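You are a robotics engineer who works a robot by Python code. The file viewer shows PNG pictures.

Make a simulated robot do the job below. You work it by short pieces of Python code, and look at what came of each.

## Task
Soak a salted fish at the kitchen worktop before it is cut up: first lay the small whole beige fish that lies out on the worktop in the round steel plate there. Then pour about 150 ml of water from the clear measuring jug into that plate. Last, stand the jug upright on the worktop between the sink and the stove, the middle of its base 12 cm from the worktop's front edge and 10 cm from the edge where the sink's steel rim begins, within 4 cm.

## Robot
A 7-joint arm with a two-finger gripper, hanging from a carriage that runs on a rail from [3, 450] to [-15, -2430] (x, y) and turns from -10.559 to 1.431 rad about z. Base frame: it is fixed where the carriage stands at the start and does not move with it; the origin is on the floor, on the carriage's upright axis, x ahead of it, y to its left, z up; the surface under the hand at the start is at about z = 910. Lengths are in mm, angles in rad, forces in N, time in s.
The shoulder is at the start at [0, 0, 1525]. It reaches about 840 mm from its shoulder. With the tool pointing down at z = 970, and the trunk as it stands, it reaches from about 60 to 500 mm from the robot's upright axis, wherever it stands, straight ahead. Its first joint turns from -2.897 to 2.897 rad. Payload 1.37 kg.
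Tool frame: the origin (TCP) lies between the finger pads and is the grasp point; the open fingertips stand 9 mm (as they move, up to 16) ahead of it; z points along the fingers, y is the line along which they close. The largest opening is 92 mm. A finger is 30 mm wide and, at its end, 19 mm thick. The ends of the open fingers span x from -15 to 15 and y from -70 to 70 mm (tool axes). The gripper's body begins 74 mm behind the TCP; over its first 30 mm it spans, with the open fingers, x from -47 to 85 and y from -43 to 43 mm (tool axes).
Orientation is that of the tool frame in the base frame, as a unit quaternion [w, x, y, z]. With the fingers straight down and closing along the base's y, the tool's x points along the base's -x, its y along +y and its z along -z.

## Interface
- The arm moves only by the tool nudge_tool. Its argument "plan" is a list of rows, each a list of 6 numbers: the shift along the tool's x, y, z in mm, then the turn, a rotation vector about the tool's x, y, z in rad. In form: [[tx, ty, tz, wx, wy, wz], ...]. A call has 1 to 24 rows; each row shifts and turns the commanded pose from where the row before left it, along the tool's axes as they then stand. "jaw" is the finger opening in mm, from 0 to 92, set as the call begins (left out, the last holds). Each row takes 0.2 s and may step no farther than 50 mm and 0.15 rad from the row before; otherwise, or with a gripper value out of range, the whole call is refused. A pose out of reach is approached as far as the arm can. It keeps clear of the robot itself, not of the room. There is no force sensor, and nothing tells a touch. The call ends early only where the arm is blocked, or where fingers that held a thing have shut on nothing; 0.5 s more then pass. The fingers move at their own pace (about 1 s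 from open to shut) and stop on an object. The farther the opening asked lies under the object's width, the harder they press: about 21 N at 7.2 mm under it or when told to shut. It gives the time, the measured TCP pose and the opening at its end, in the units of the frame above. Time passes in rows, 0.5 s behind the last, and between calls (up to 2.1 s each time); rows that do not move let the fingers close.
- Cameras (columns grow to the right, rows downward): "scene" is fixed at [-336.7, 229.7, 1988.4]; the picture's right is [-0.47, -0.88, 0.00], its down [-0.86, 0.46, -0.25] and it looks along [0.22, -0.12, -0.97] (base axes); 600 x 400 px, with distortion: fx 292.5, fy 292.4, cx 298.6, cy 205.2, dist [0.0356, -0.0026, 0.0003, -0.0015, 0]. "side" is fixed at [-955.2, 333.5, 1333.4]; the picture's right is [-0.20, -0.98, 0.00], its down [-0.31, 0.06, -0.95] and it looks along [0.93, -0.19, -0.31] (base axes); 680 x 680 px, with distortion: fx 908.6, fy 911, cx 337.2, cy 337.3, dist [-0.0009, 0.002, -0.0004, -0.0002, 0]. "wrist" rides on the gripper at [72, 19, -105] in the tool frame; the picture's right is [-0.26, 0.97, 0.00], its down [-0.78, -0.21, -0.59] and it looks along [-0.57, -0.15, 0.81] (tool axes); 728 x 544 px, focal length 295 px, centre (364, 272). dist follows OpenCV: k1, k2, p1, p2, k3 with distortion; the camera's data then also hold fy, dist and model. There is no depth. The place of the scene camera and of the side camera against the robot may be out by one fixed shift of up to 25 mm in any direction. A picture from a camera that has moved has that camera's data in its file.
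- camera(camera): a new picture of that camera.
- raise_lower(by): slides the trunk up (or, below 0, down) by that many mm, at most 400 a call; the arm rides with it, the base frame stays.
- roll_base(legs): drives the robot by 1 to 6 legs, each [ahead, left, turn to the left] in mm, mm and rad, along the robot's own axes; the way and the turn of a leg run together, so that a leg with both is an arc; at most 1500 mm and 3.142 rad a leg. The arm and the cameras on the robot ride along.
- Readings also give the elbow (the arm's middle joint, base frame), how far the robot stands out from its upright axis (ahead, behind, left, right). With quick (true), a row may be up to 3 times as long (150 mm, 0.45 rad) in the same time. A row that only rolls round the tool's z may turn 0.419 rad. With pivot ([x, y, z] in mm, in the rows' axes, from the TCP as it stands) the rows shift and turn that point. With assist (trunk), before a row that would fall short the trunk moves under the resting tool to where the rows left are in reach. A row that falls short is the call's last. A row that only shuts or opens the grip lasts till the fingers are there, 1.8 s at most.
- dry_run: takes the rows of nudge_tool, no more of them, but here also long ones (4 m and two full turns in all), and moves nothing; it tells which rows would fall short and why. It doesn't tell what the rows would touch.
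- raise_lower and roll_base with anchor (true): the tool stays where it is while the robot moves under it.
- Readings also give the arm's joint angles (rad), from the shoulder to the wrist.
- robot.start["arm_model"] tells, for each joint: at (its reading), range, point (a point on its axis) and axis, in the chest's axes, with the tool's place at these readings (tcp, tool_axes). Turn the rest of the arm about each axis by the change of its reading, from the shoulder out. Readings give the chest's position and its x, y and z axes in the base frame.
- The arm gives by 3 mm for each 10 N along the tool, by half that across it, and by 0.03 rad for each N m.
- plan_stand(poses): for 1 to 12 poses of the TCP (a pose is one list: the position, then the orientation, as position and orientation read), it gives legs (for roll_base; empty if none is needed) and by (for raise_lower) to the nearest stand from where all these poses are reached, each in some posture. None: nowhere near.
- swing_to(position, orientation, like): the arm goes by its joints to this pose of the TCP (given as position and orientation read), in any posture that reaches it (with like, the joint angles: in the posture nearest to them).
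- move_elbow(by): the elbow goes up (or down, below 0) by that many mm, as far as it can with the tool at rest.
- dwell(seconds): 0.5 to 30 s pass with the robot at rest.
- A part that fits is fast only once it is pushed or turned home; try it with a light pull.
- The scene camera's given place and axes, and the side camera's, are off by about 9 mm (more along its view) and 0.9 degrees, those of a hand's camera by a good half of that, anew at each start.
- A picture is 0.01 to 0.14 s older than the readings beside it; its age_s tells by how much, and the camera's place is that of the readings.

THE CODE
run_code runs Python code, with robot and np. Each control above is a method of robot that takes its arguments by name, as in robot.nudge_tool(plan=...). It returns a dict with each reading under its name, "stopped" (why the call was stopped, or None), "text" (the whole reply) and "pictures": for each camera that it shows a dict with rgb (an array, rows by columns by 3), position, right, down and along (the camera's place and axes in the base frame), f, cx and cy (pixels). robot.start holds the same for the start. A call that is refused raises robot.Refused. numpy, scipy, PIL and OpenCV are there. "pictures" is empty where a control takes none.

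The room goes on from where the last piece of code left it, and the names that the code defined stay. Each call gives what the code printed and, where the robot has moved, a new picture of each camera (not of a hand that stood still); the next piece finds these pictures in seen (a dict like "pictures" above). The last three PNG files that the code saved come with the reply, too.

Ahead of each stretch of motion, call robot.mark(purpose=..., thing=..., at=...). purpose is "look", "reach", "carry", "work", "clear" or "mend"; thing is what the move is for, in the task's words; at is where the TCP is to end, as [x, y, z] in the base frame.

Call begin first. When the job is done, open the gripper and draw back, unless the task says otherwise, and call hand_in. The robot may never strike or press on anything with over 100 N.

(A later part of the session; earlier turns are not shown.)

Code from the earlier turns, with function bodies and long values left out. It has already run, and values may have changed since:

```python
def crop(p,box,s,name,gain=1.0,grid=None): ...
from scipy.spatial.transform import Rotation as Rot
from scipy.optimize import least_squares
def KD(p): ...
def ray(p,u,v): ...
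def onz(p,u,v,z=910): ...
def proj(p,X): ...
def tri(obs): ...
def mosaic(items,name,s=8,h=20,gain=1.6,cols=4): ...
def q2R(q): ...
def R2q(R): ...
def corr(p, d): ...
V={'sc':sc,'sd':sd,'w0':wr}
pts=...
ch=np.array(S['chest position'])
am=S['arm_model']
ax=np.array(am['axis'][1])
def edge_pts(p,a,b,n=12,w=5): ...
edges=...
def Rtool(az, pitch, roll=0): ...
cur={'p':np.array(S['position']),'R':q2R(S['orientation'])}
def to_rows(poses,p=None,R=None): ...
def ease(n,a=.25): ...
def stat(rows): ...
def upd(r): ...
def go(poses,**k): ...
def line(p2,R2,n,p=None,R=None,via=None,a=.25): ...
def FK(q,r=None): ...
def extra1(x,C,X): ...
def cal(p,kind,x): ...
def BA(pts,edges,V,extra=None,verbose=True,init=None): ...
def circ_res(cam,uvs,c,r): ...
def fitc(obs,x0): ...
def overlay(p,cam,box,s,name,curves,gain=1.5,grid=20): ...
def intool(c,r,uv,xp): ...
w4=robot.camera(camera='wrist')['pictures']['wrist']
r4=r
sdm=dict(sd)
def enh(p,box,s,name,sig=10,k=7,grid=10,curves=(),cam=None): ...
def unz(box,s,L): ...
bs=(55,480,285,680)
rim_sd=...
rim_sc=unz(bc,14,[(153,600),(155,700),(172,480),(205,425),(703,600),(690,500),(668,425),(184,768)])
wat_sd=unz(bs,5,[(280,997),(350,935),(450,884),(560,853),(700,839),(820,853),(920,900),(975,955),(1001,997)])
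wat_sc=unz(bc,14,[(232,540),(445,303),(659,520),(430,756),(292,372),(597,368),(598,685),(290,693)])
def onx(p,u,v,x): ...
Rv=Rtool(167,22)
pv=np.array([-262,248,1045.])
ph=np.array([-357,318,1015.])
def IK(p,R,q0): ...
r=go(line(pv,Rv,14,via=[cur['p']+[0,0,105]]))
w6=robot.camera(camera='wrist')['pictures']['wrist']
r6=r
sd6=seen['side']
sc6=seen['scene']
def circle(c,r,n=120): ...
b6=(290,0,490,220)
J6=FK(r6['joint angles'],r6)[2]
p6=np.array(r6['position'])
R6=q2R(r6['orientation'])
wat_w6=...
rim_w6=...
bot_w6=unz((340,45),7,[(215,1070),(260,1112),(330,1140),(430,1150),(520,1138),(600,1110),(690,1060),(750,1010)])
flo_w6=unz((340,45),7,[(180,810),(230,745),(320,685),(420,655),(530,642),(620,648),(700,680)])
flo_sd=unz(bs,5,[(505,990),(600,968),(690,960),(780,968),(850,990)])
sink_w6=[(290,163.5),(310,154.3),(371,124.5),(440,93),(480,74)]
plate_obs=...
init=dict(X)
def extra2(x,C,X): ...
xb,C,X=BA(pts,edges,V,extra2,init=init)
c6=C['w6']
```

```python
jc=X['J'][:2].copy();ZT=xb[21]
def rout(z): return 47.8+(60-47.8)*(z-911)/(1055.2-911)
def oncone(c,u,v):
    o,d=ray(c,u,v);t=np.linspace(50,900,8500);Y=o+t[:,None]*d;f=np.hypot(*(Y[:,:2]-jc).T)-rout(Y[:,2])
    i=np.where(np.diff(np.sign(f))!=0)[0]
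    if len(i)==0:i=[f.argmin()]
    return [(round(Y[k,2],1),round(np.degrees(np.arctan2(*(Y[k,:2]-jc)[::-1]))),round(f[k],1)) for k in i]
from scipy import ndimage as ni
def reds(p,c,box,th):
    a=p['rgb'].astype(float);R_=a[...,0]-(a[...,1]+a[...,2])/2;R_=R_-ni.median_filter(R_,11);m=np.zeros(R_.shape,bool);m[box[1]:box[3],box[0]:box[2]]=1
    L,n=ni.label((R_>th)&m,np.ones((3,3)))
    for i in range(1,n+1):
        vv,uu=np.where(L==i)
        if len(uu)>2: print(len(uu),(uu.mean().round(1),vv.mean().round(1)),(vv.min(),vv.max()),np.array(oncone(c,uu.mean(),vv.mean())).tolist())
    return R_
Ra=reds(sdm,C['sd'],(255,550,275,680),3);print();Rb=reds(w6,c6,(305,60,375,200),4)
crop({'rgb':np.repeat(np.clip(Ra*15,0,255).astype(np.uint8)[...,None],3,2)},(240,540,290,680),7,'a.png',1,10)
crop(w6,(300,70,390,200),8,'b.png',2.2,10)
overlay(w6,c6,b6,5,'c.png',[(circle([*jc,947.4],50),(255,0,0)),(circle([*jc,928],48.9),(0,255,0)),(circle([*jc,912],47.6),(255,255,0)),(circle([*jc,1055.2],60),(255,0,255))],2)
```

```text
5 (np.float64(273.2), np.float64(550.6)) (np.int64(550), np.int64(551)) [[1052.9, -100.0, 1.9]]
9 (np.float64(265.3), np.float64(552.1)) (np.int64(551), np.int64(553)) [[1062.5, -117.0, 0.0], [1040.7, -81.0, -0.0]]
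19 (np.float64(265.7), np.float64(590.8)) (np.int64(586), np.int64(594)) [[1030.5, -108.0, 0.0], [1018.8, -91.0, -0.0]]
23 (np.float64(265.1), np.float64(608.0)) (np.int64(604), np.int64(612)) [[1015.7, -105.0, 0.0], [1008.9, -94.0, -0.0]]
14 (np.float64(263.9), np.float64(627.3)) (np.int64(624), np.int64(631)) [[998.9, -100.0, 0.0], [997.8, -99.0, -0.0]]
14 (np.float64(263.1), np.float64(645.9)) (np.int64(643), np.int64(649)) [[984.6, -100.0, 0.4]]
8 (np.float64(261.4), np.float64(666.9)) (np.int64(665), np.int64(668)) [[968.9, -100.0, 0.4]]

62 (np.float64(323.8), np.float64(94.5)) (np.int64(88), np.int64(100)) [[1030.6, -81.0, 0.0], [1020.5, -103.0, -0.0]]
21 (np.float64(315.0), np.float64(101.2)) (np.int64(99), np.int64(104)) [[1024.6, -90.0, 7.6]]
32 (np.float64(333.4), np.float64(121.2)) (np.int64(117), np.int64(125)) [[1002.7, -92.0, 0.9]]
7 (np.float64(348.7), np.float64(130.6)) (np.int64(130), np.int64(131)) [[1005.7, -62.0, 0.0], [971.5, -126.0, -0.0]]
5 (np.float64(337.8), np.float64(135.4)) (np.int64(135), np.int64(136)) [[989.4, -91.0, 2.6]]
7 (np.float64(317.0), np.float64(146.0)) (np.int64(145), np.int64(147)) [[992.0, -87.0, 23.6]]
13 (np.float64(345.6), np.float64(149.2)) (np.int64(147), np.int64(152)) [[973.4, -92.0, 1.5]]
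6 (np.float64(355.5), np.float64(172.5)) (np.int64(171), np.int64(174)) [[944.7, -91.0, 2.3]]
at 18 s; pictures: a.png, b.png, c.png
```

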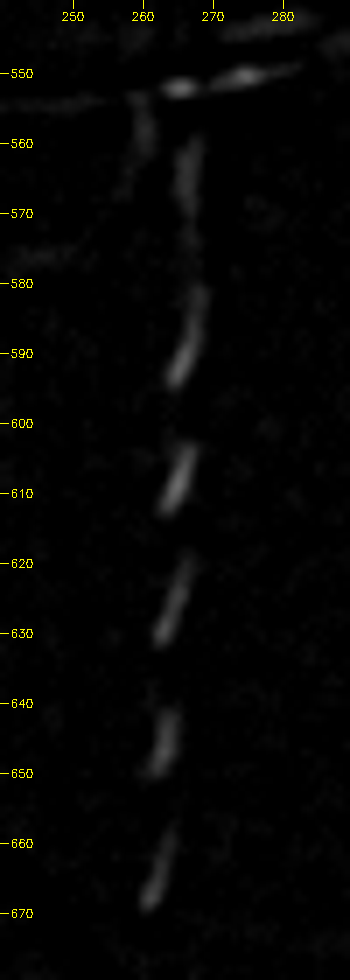

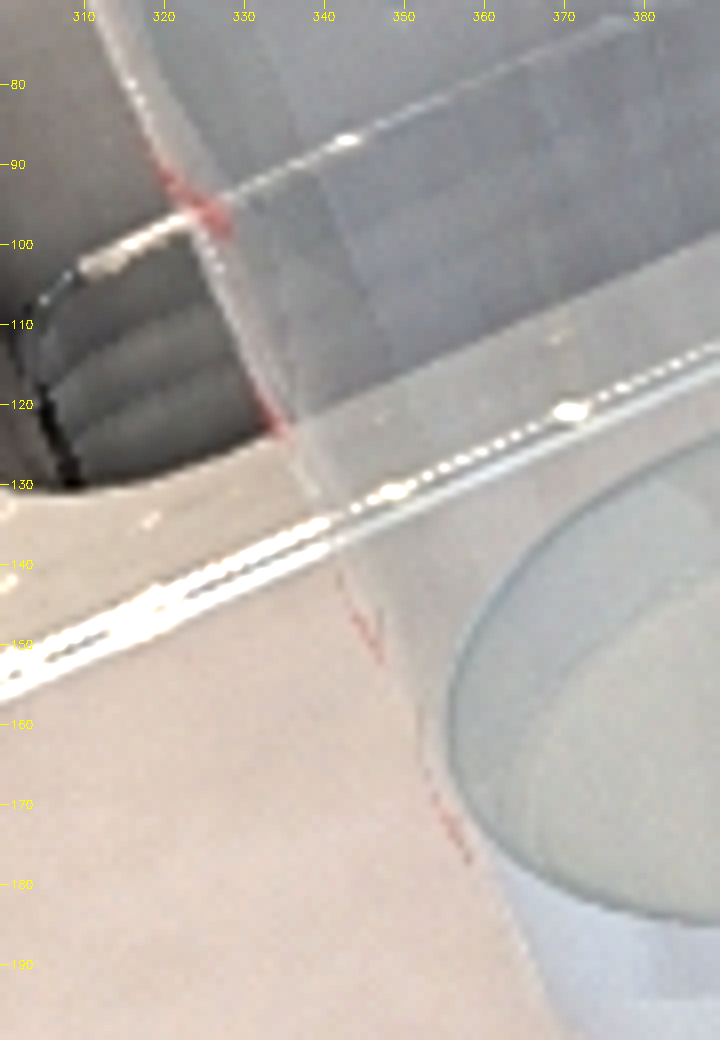

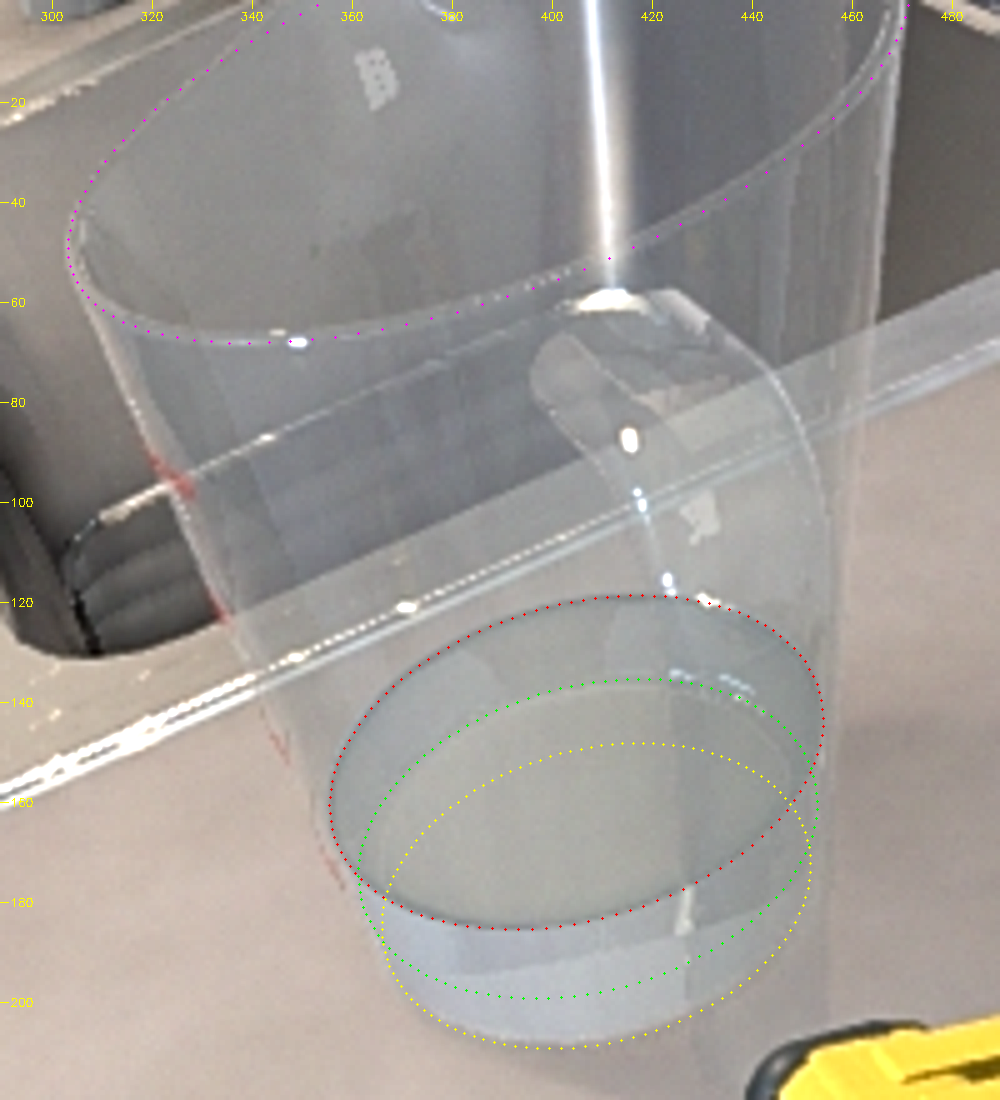

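```python
def handle(h,n=60,m=24,e=2.6):
    al,z1,R1_,rb,z2,R2_,w,t=h
    path=[(55+(R1_-rb-55)*s,z1) for s in np.linspace(0,1,12,endpoint=False)]+[(R1_-rb+rb*np.sin(a),z1-rb+rb*np.cos(a)) for a in np.linspace(0,np.pi/2,20,endpoint=False)]+[(R1_+(R2_-R1_)*s,z1-rb+(z2-z1+rb)*s) for s in np.linspace(0,1,30)]
    path=np.array(path);T=np.gradient(path,axis=0);T/=np.linalg.norm(T,axis=1)[:,None];N=np.c_[-T[:,1],T[:,0]]
    er=np.array([np.cos(al),np.sin(al),0]);et=np.array([-np.sin(al),np.cos(al),0]);a=np.linspace(0,2*np.pi,m,endpoint=False)
    cu=np.sign(np.cos(a))*np.abs(np.cos(a))**(2/e)*w/2;cv_=np.sign(np.sin(a))*np.abs(np.sin(a))**(2/e)*t/2
    rz=path[:,None,:]+N[:,None,:]*cv_[None,:,None]
    return np.array([*jc,0])+rz[...,0:1]*er+rz[...,1:2]*[0,0,1]+cu[None,:,None]*et
from scipy.spatial import ConvexHull
def sil(c,H,uvs):
    U=proj(c,H.reshape(-1,3)).reshape(H.shape[0],-1,2);uv=np.array(uvs,float);D=[]
    for i in range(0,len(U)-2,2):
        eq=ConvexHull(U[i:i+3].reshape(-1,2)).equations;D.append((uv@eq[:,:2].T+eq[:,2]).max(1))
    eq=ConvexHull(U[-3:].reshape(-1,2)).equations;D.append((uv@eq[:,:2].T+eq[:,2]).max(1))
    return np.min(D,0)
hw=[(396,77),(401,84),(411,94),(417.5,103),(421.5,120),(423.3,140),(425,165),(426.3,190),(427.7,210),(425,57.5),(432,63.5),(442,72.5),(449.5,84),(453.7,97),(455.5,115),(455,170),(455,200),(400,65)]
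hs=[(160,502),(162,560),(165,600),(191.3,512),(193.3,560),(195,600),(175,492.5),(181,622),(167,613),(191,615),(163,495),(188,495)]
hc=[(269.5,304),(274.5,315.5),(277,303),(281,313),(273,300)]
def fh(h,e=2.6):
    H=handle(h,e=e);return np.r_[sil(c6,H,hw),sil(C['sd'],H,hs),sil(C['sc'],H,hc)*1.5,(h[7]-10)/5]
for e in (2,2.6,4):
    s=least_squares(fh,[-.04,1037,98,14,945,98,22,10],x_scale=[.01,1,1,1,1,1,1,1],diff_step=1e-4,args=(e,));print(e,s.x,s.cost)
    if e==2.6: hh=s.x
H=handle(hh)
enh(w6,(380,45,480,260),5,'a.png',10,9,10)
enh(w6,(380,45,480,260),5,'b.png',10,9,10,[(H[::4].reshape(-1,3),(255,0,0))],c6)
enh(sdm,(140,480,220,640),6,'c.png',10,9,10,[(H[::6].reshape(-1,3),(255,0,0))],C['sd'])
```

```text
2 [  -0.041 1043.883   96.782   18.853  943.721   93.05    21.519   11.932] 15.265825322425394
2.6 [  -0.041 1043.668   96.9     18.368  943.799   92.785   21.07    10.949] 16.558870889696202
4 [  -0.044 1043.852  100.574   23.304  944.09    91.414   20.968    8.729] 23.207897581618294
at 18 s; pictures: a.png, b.png, c.png
```

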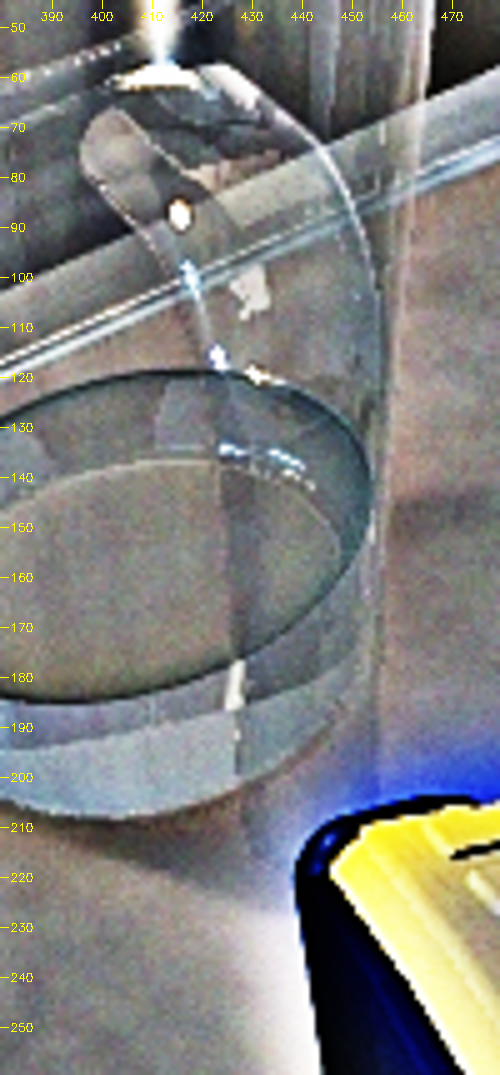

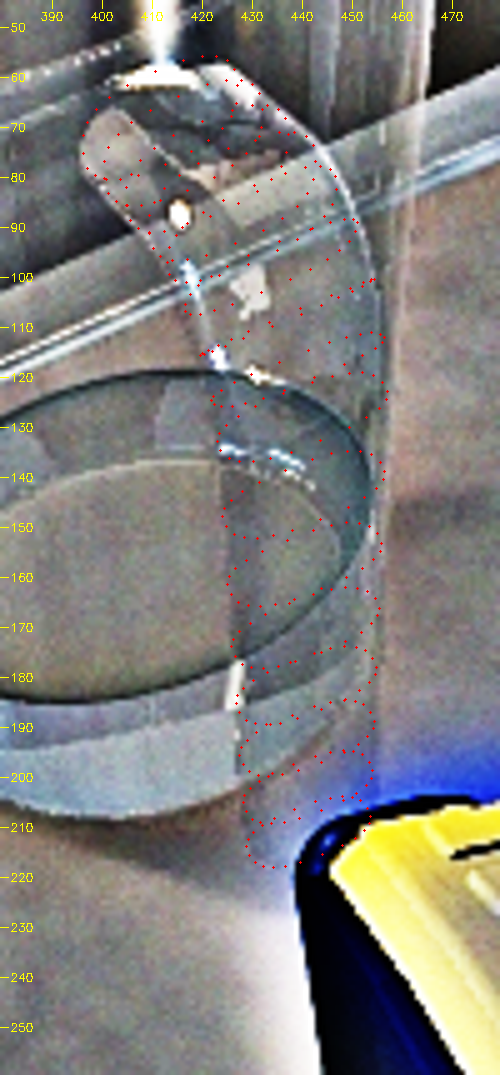

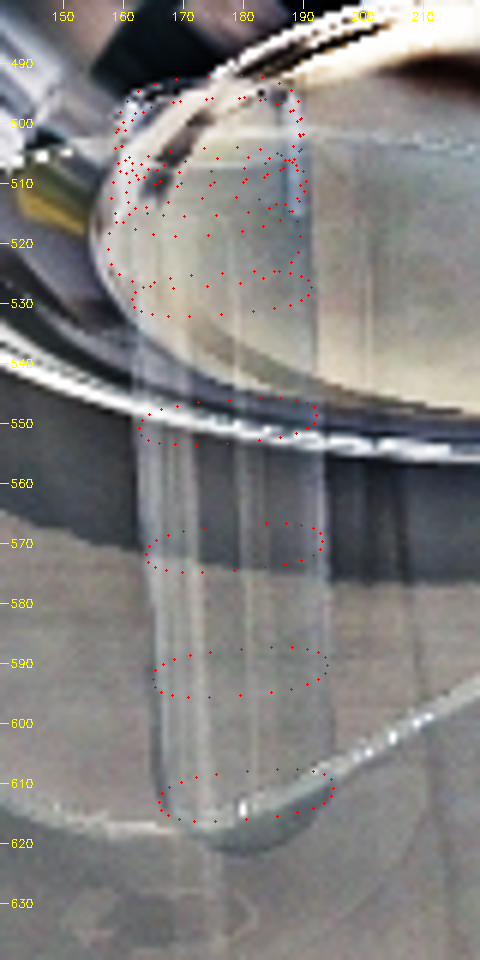

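```python
from scipy.optimize import linprog, brentq
Hc=handle(hh).mean(1);cl=np.c_[np.hypot(*(Hc[:,:2]-jc).T),Hc[:,2]]
Ls=np.r_[0,np.cumsum(np.linalg.norm(np.diff(cl,axis=0),axis=1))];ss=np.linspace(0,Ls[-1],1500);cl=np.c_[np.interp(ss,Ls,cl[:,0]),np.interp(ss,Ls,cl[:,1])];tg=np.gradient(cl,axis=0);tg/=np.linalg.norm(tg,axis=1)[:,None]
def cap(zB,bias,mu,share=None,al=22):
    ib=np.abs(cl[:,1]-zB).argmin();ia=np.abs(np.linalg.norm(cl[:ib]-cl[ib],axis=1)-29).argmin()
    d=cl[ia]-cl[ib];psi=np.degrees(np.arctan2(-d[0],d[1]));ph_=np.radians(psi+bias)
    e=np.array([-np.cos(ph_),-np.sin(ph_),np.tan(np.radians(al))]);cols=[]
    for k,i in enumerate((ia,ib)):
        t=np.r_[tg[i],0];n=np.cross(e,t);n/=np.linalg.norm(n);n*=np.sign(n[2]);b=np.cross(n,t)
        for a in np.linspace(0,2*np.pi,32,endpoint=False):
            f=n+mu*(np.cos(a)*t+np.sin(a)*b);cols.append([2*f[0],2*f[1],2*((cl[i,0]-3)*f[1]-(cl[i,1]-1000)*f[0]),f[2],f[2]*k])
    A=np.c_[np.array(cols).T,[0,-1,0,0,0]];b=[0,0,0,21,21*(share or 0)]
    m=5 if share else 4
    s=linprog(np.r_[np.zeros(64),-1],A_eq=A[:m],b_eq=b[:m]);return psi,(-s.fun if s.success else 0),cl[ia]
for zB in (995,1005,1010,1014,1018,1022,1026,1030,1034):
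    print(zB,round(cap(zB,5,1)[0]),cap(zB,5,1)[2],np.round([cap(zB,5,mu)[1] for mu in(.8,1,1.3)],1),np.round([cap(zB,5,1,s)[1] for s in(.3,.5,.7,.9)],1))
# retained volume against tilt
def rin(z): return 47.1+(58.3-47.1)*z/142.5
gx,gy,gz=np.meshgrid(np.arange(-60,72,1.)+.5,np.arange(0,60,1.)+.5,np.arange(0,142.5,1.)+.5,indexing='ij')
ang=np.abs(np.arctan2(gy,gx));sp=8.5*np.clip(1-ang/.7,0,1)**1.5*np.clip((gz-110)/32,0,1)**1.5
m=np.hypot(gx,gy)<rin(gz)+sp;GX,GZ=gx[m],gz[m]
def vol(th,lip=(66.5,140.5),head=0):
    t=np.radians(th);return 2*((GZ-lip[1])*np.cos(t)-(GX-lip[0])*np.sin(t)<head).sum()/1000
for th in range(56,86,2): print(th,vol(th),vol(th,(58.3,142.5)),vol(th,head=2))
```

```text
995 -3 [  96.832 1023.961] [3.3 4.6 6.5] [1.6 2.7 3.8 3.1]
1005 2 [  94.672 1034.043] [3.3 4.7 6.6] [1.7 2.8 3.9 3.1]
1010 10 [  91.15 1038.63] [3.4 4.9 7. ] [1.7 2.9 4.  3.2]
1014 18 [  87.176 1041.495] [3.6 5.1 7.4] [1.8 3.  4.2 3.3]
1018 29 [  82.321 1043.259] [3.8 5.5 8.2] [2.  3.3 4.7 3.6]
1022 42 [  77.435 1043.668] [4.1 6.2 9.4] [2.4 3.9 5.5 3.5]
1026 53 [  73.859 1043.668] [4.3 6.3 9.7] [2.7 4.5 6.3 3.2]
1030 62 [  70.731 1043.668] [4.2 6.2 9.3] [2.6 4.4 6.1 3.1]
1034 70 [  67.424 1043.668] [4.3 6.3 9.2] [2.6 4.4 6.1 3.1]
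56 359.032 471.118 386.162
58 314.13 425.422 340.396
60 272.408 380.634 297.42
62 232.314 337.288 256.096
64 194.62 295.636 217.166
66 159.564 255.77 180.478
68 127.328 217.958 146.376
70 97.976 182.282 114.82
72 71.39 148.948 86.456
74 48.174 117.824 61.254
76 28.568 89.186 39.134
78 13.594 63.696 21.27
80 3.516 41.234 7.992
82 0.0 22.22 0.772
84 0.0 7.958 0.044
at 18 s; pictures: none, as the robot has not moved
```

```python
er=np.array([np.cos(hh[0]),np.sin(hh[0]),0]);azj=180+np.degrees(hh[0])
Rh=Rtool(azj,47);ph=np.array([*jc,1030.1])+85.7*er;pre=ph-Rh[:,2]*38
ps=line(pre,Rh,7,via=[pre+[28,-5,8]])
rows=to_rows(ps+[(ph,Rh),(ph+[0,0,70],Rh),(np.array([0,280,1100.]),Rtool(azj,60)),(np.array([-50,275,1130.]),Rtool(azj,100)),(np.array([-85,275,1130.]),Rtool(azj,128)),(np.array([-20,275,1110.]),Rtool(azj,60)),(np.array([-385,207,1090.]),Rh),(np.array([-385,207,1030.]),Rh)])
d=robot.dry_run(plan=rows)['text'];print(ph,pre,d)
if 'every row' in d:
    robot.mark(purpose='reach',thing='clear measuring jug',at=ph.tolist())
    r=go(ps,jaw=48)
    w7=robot.camera(camera='wrist')['pictures']['wrist'];r7=r;c7=cal(w7,'w',xb);sd7=robot.camera(camera='side')['pictures']['side']
    jugc=[(circle([*jc,947.4],50),(255,0,0)),(circle([*jc,912],47.6),(255,255,0)),(circle([*jc,1055.2],60),(255,0,255))]
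    enh(w7,(220,0,500,330),3.5,'a.png',10,7,20)
    enh(w7,(220,0,500,330),3.5,'b.png',10,7,20,jugc+[(H[::4].reshape(-1,3),(255,0,0))],c7)
    crop(sd7,(100,400,260,560),6,'c.png',1.7,10)
```

```text
[-365.314  318.132 1030.1  ] [-339.42   317.072 1057.891] every row is in reach
7 rows; max step 20.3 0.09
time: 19.7
position: [-341.5, 317.0, 1058.7]
orientation: [-0.367, 0.017, 0.93, 0.006]
grip_width: 48.9
joint angles: [-2.253, -0.333, 0.918, 1.066, 0.593, -1.173, 2.19]
elbow: [-40.7, 51.7, 1267.4]
joints allow a turn about the tool's z of: [0.873, -5.236]
trunk travel left (down, up): [-564.0, 96.0]
robot x, y, heading: [2.3, 2.1, 0.002]
stands out: [286.0, 364.0, 362.0, 123.0]
chest position: [0.3, -0.0, 1525.9]
chest axes: [[1.0, 0.0, -0.0001], [0.0, 1.0, 0.0001], [0.0001, -0.0001, 1.0]]
at 20 s; pictures: scene, wrist, side, a.png, b.png, c.png
```

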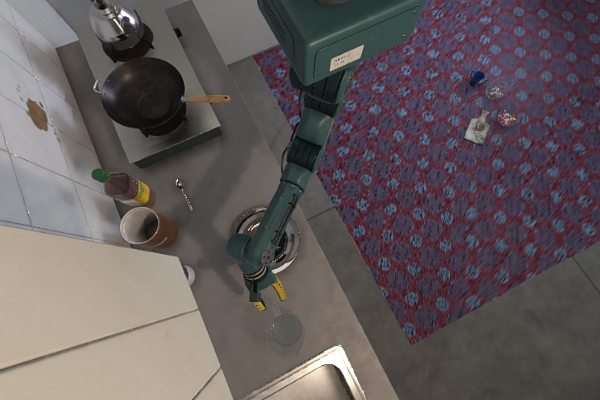

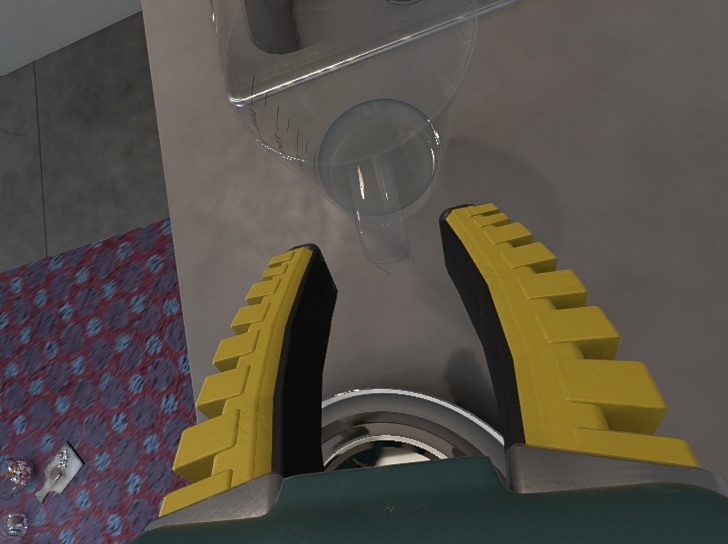

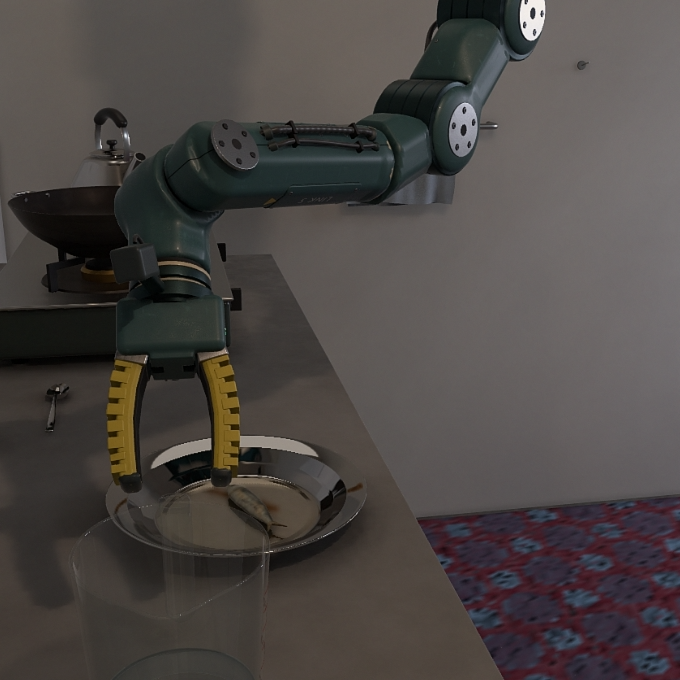

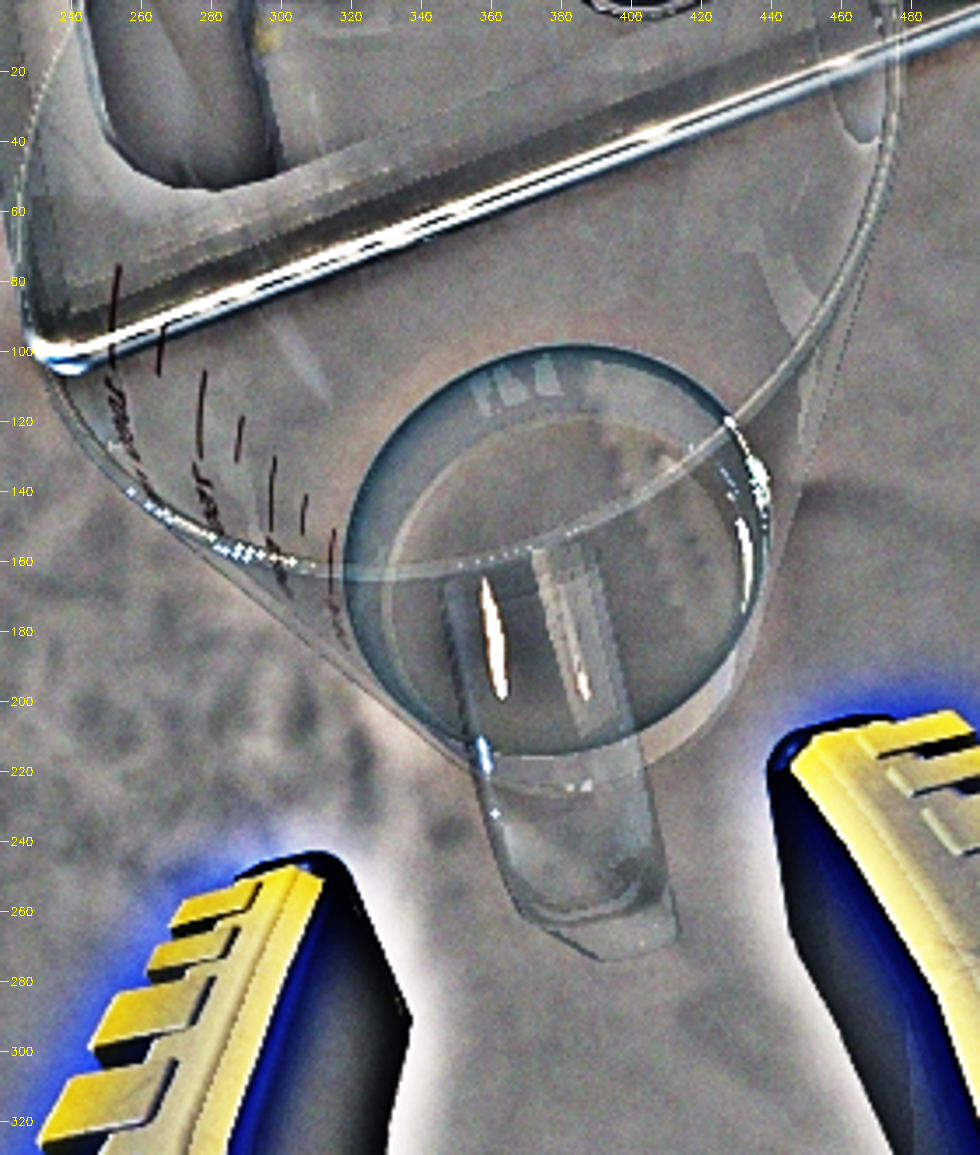

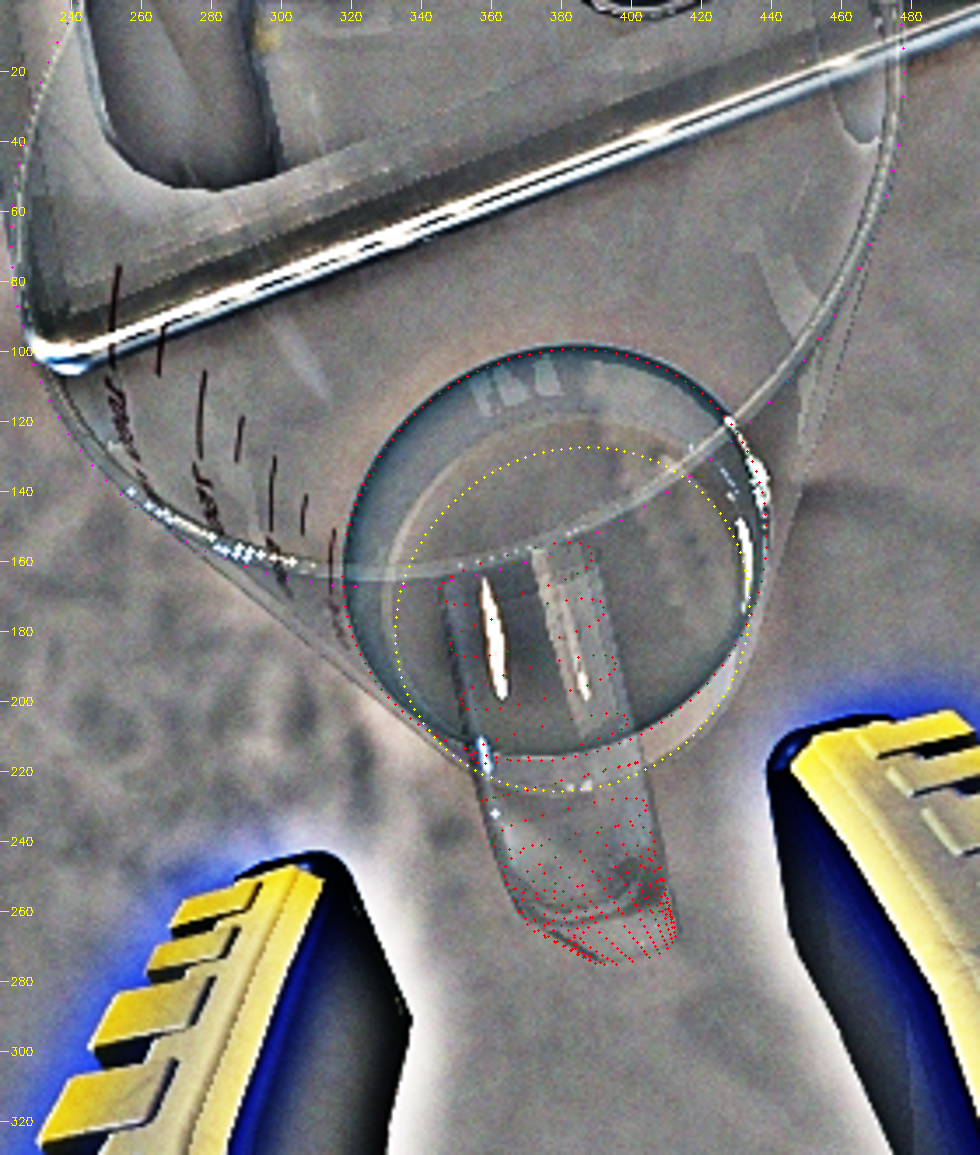

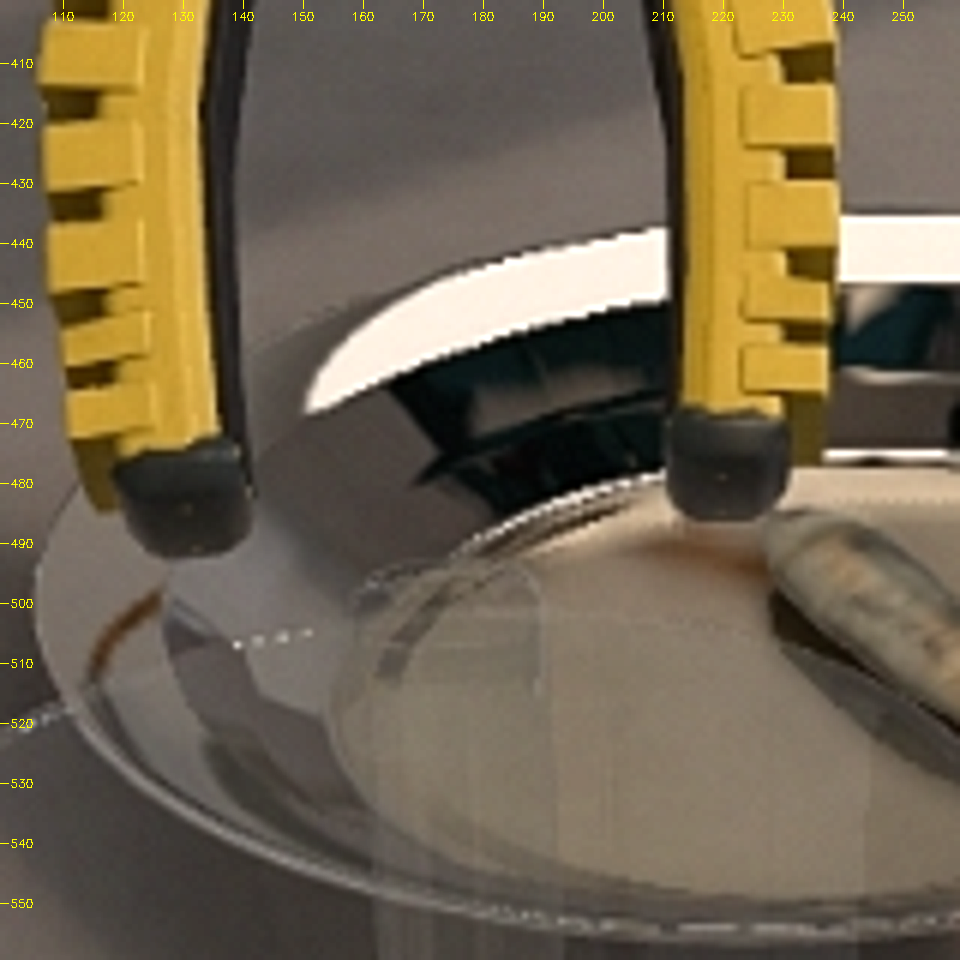

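```python
robot.mark(purpose='reach',thing='clear measuring jug',at=ph.tolist())
r=go(line(ph,Rh,4),jaw=36)
r=upd(robot.nudge_tool(plan=[[0]*6],jaw=0))
def snap():
    o={k:robot.camera(camera=n)['pictures'][n] for k,n in(('w','wrist'),('sd','side'),('sc','scene'))};o['r']=cur['r'];o['c']=cal(o['w'],'w',xb);o['p']=cur['p'].copy();o['R']=cur['R'].copy();return o
s8=snap()
enh(s8['w'],(180,0,520,330),3.2,'a.png',10,7,20,jugc+[(H[::6].reshape(-1,3),(255,0,0))],s8['c'])
overlay(s8['sd'],C['sd'],(55,420,285,680),4,'b.png',jugc,1.7)
```

```text
4 rows; max step 12.4 0.002
time: 21.0
position: [-364.5, 318.2, 1029.4]
orientation: [-0.367, 0.02, 0.93, 0.005]
grip_width: 36.7
joint angles: [-2.302, -0.218, 0.826, 0.951, 0.593, -1.066, 2.187]
elbow: [-55.1, 60.5, 1268.5]
joints allow a turn about the tool's z of: [0.873, -5.236]
trunk travel left (down, up): [-564.0, 96.0]
robot x, y, heading: [2.3, 2.1, 0.002]
stands out: [286.0, 389.0, 361.0, 108.0]
chest position: [0.4, -0.1, 1525.9]
chest axes: [[1.0, 0.0, 0.0], [0.0, 1.0, 0.0], [0.0, 0.0, 1.0]]
time: 22.3
position: [-365.8, 318.1, 1029.9]
orientation: [-0.366, 0.021, 0.93, 0.006]
grip_width: 5.7
joint angles: [-2.302, -0.218, 0.827, 0.953, 0.593, -1.07, 2.187]
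elbow: [-55.5, 63.7, 1262.8]
joints allow a turn about the tool's z of: [0.873, -5.236]
trunk travel left (down, up): [-564.0, 96.0]
robot x, y, heading: [2.3, 2.1, 0.002]
stands out: [286.0, 385.0, 360.0, 108.0]
chest position: [0.4, -0.1, 1525.9]
chest axes: [[1.0, 0.0, 0.0], [0.0, 1.0, 0.0], [0.0, 0.0, 1.0]]
at 22 s; pictures: scene, wrist, side, a.png, b.png
```

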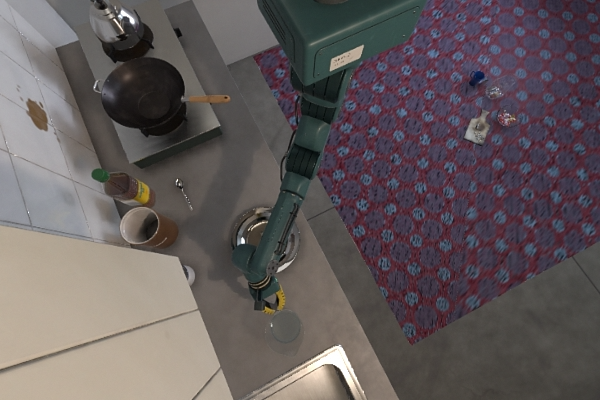

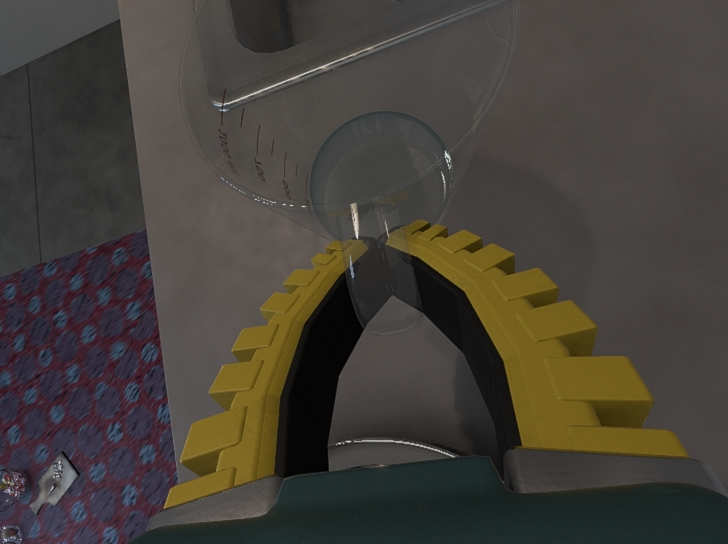

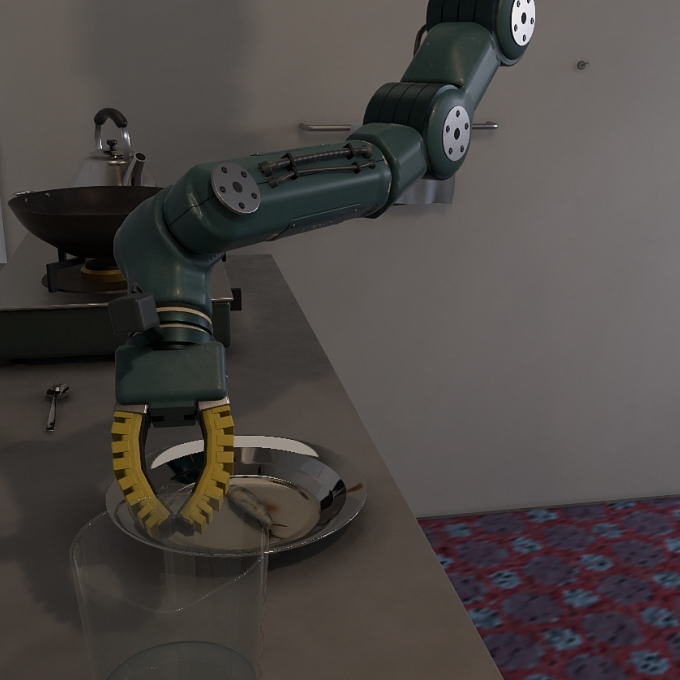

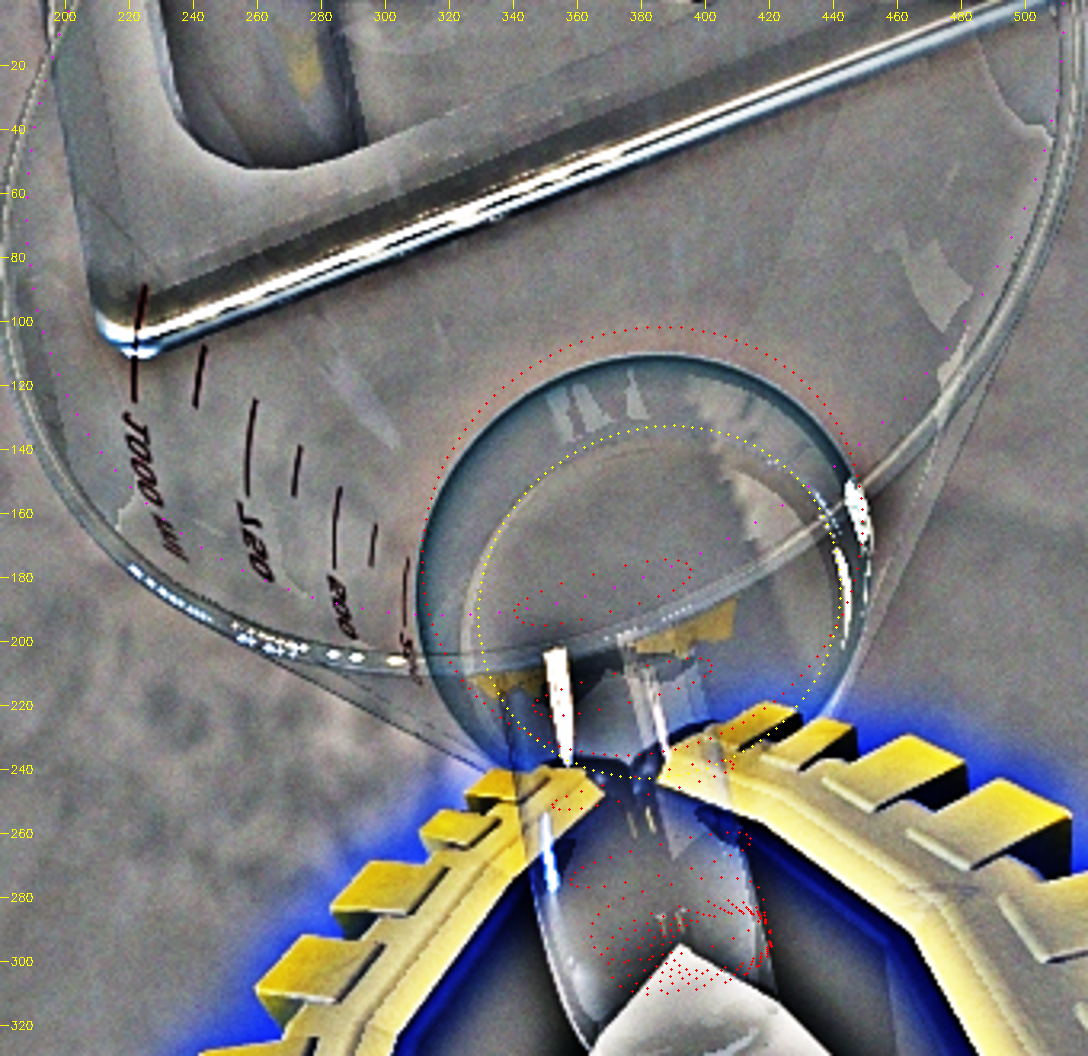

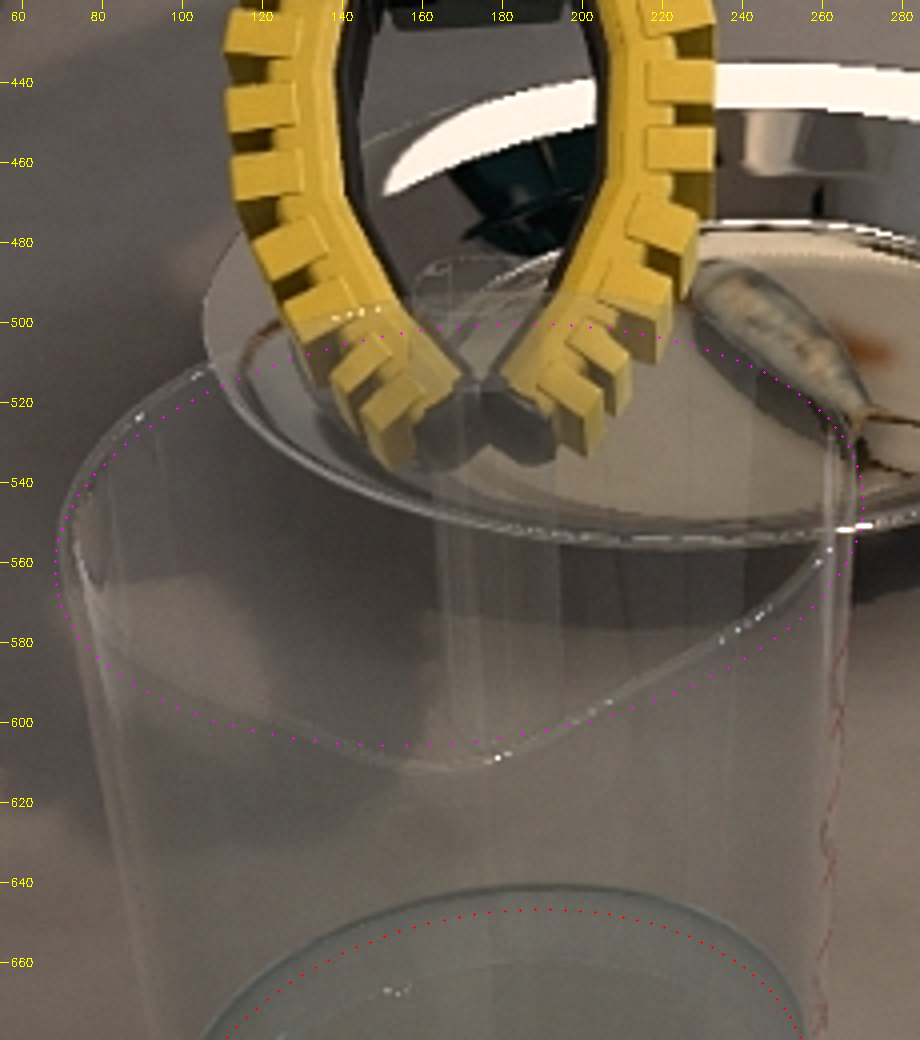

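```python
crop(s8['sd'],(130,460,220,545),12,'a.png',2.2,10)
crop(s8['w'],(310,195,450,345),7,'b.png',2.6,10)
w8r=unz((180,0),3.2,[(2,250),(10,360),(60,480),(130,580),(230,645),(330,672),(430,676),(540,662),(640,635),(750,585),(880,495),(960,395),(1030,280),(1075,150),(1084,40),(18,140),(55,25)])
w8w=unz((180,0),3.2,[(416,590),(440,490),(510,405),(590,362),(660,351),(740,366),(810,415),(855,490),(862,620),(825,705),(440,690)])
s8r=unz((55,420),4,[(58,535),(80,468),(140,410),(200,368),(260,338),(500,290),(660,305),(850,450)])
s8w=unz((55,420),4,[(200,1038),(260,975),(350,922),(450,892),(560,883),(660,900),(740,940),(790,995)])
def jres(c,uv,T,z,rad):
    p,R=T;o_=[]
    for u in uv:
        o,d=ray(c,*u);o=R.T@(o-p);d=R.T@d;Y=o+d*(z-o[2])/d[2];o_.append(np.hypot(*Y[:2])-rad)
    return np.array(o_)
def f(x):
    T=(x[:3],Rot.from_rotvec([x[3],x[4],0]).as_matrix())
    ctr=T[0]+T[1]@[0,0,36.3]
    return np.r_[jres(s8['c'],w8r,T,144,59.4)*2,jres(C['sd'],s8r,T,144,59.4),circ_res(s8['c'],w8w,ctr,50),circ_res(C['sd'],s8w,ctr,50)]
s=least_squares(f,[*jc,911,0,0]);print(s.x[:3],np.degrees(s.x[3:]),np.abs(s.fun).max())
for nm,c,r_,L in(('now',s8['c'],s8['r'],[(279,472),(287,378),(306,321),(345,271),(369,246),(386,244),(416,254),(465,290),(502,356),(523,447)]),('fish',cal(w4,'w',xb),r4,[(279,472),(286,380),(303,320),(349,244),(405,231),(464,290),(500,356)])):
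    print(nm,[intool(c,r_,u,12.4)[1:].round(1).tolist() for u in L])
```

```text
[-445.053  320.465  914.152] [0.381 0.937] 3.9770240221434463
now [[-22.4, -75.7], [-25.8, -55.1], [-24.3, -36.0], [-13.5, -14.2], [-4.7, -0.9], [1.9, -2.4], [11.7, -13.6], [22.0, -36.3], [23.6, -58.6], [20.6, -76.0]]
fish [[-20.7, -73.3], [-24.1, -53.5], [-23.5, -33.5], [-11.3, 5.3], [11.1, 4.9], [22.9, -34.5], [24.4, -56.4]]
at 22 s; pictures: a.png, b.png
```

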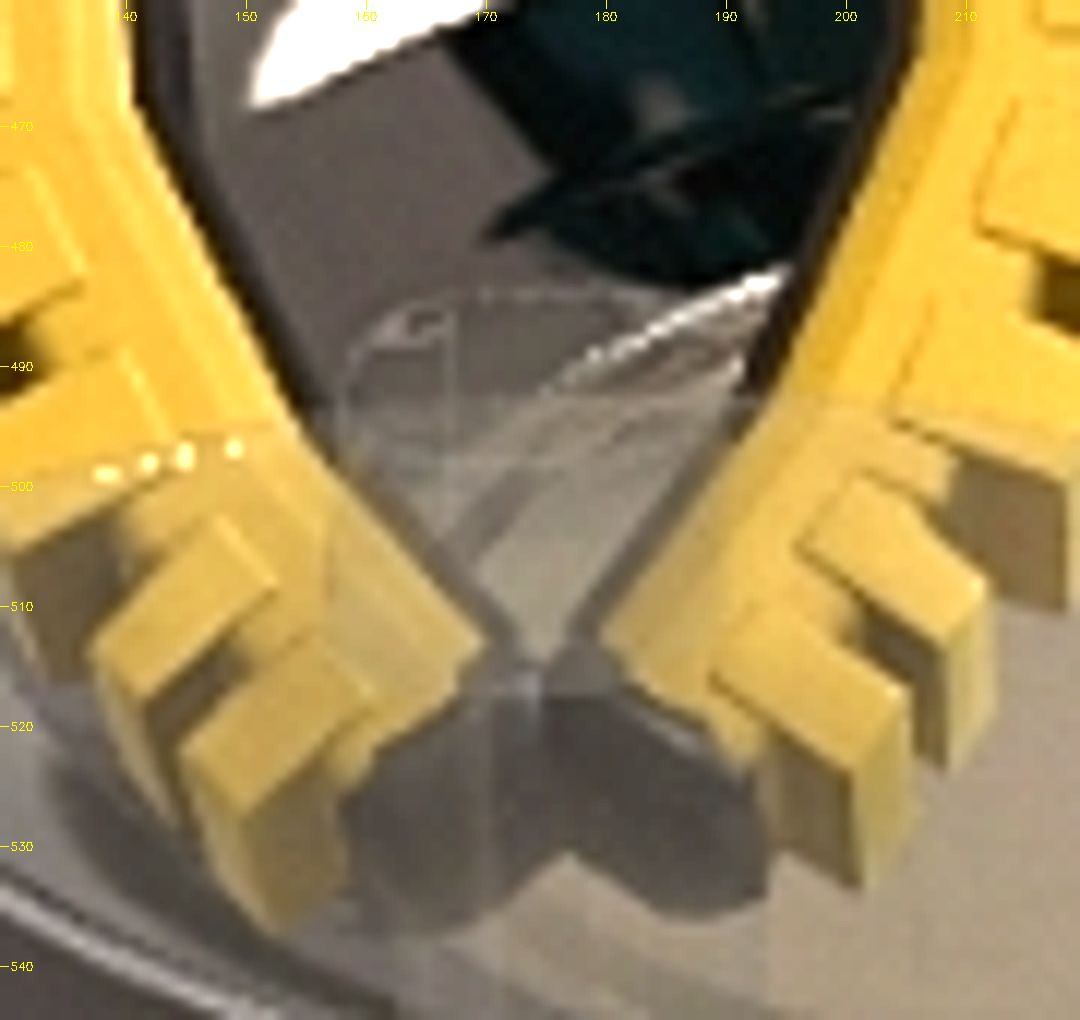

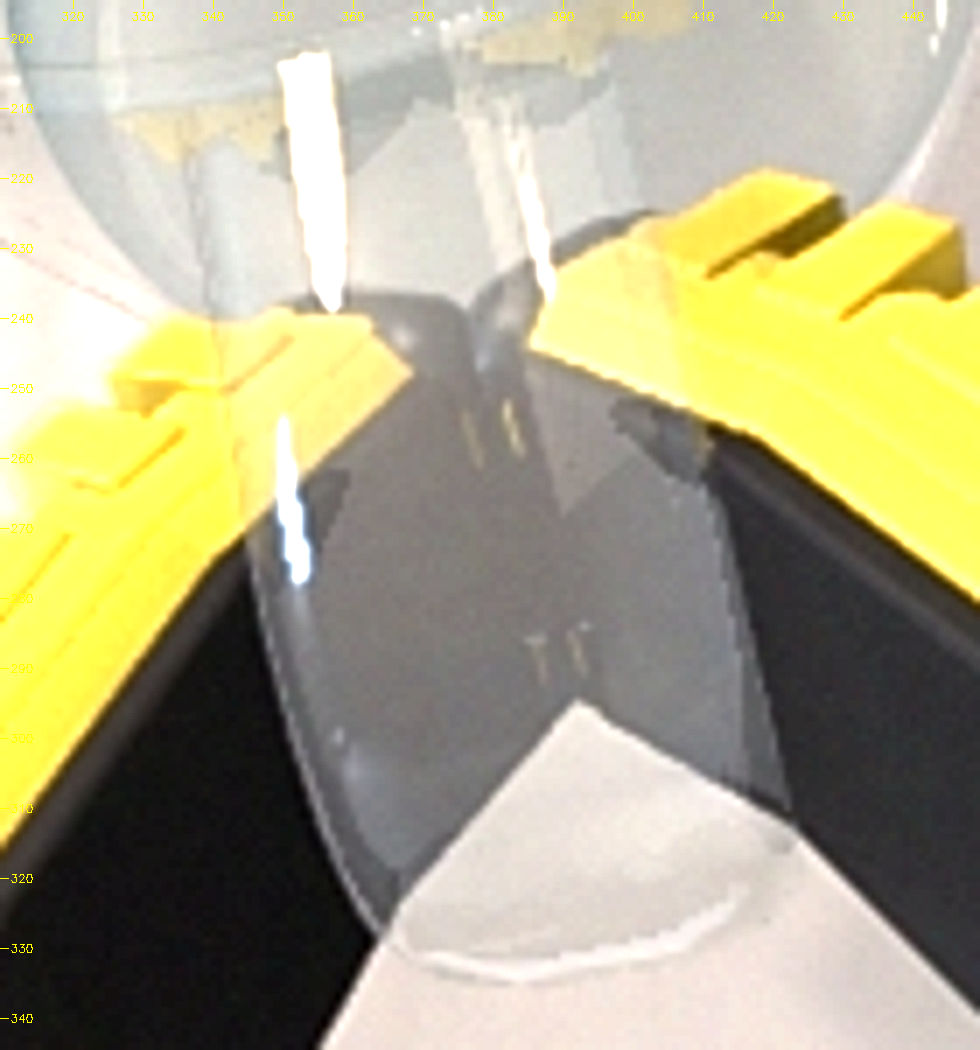

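```python
from scipy.ndimage import map_coordinates as mc
def gray(p): return p['rgb'].astype(float).mean(2)
def unroll(p,c,T,z,rads,angs,ch=None):
    A,Rr=np.meshgrid(np.radians(angs),rads);Y=np.stack([Rr*np.cos(A),Rr*np.sin(A),0*A+z],-1).reshape(-1,3)@T[1].T+T[0]
    U=proj(c,Y);g=gray(p) if ch is None else p['rgb'][...,ch].astype(float)
    return mc(g,[U[:,1],U[:,0]],order=1,cval=np.nan).reshape(A.shape),U.reshape(*A.shape,2)
def water_edge(p,c,ctr,angs,r0=50):
    out=[];rads=np.arange(r0-5,r0+5,.1)
    for a in angs:
        I,U=unroll(p,c,(np.array(ctr,float),np.eye(3)),0,rads,np.linspace(a-3,a+3,13),0)
        if np.isnan(I).any(): continue
        g=ni.gaussian_filter1d(np.median(I,1),4,order=1);out.append(U[g.argmax(),6])
    return out
s7={'w':w7,'c':c7,'sd':sd7}
for nm,s_,c0 in(('pre',s7,[*jc,947.4]),('grip',s8,[-445,320.5,950])):
    a=water_edge(s_['w'],s_['c'],c0,range(60,301,8));b=water_edge(s_['sd'],C['sd'],c0,range(-60,61,8))
    s=least_squares(lambda x:np.r_[circ_res(s_['c'],a,x[:3],x[3]),circ_res(C['sd'],b,x[:3],x[3])],[*c0,50],loss='soft_l1',f_scale=.3);print(nm,s.x,np.median(np.abs(s.fun)))
w7r=unz((220,0),3.5,[(55,25),(30,120),(16,220),(22,330),(58,420),(130,497),(220,555),(320,579),(400,580),(490,567),(600,530),(700,462),(780,385),(850,290),(890,190),(902,90)])
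s7r=rim_sd
for nm,s_,a,b in(('pre',s7,w7r,s7r),('grip',s8,w8r,s8r)):
    def f(x):
        T=(x[:3],Rot.from_rotvec([x[3],x[4],0]).as_matrix());return np.r_[jres(s_['c'],a,T,0,59.4)*2,jres(C['sd'],b,T,0,59.4)]
    s=least_squares(f,[*jc,1055,0,0],loss='soft_l1');print(nm,s.x[:3],np.degrees(s.x[3:]),np.abs(s.fun).max())
```

```text
pre [-451.979  321.679  948.036   49.592] 0.1392546836116324
grip [-443.766  319.386  946.983   50.979] 0.300579540268771
pre [-450.698  321.859 1056.119] [-0.218  0.797] 1.7715612277040407
grip [-442.659  319.84  1058.466] [-0.376  0.638] 3.5777404206750276
at 22 s; pictures: none, as the robot has not moved
```

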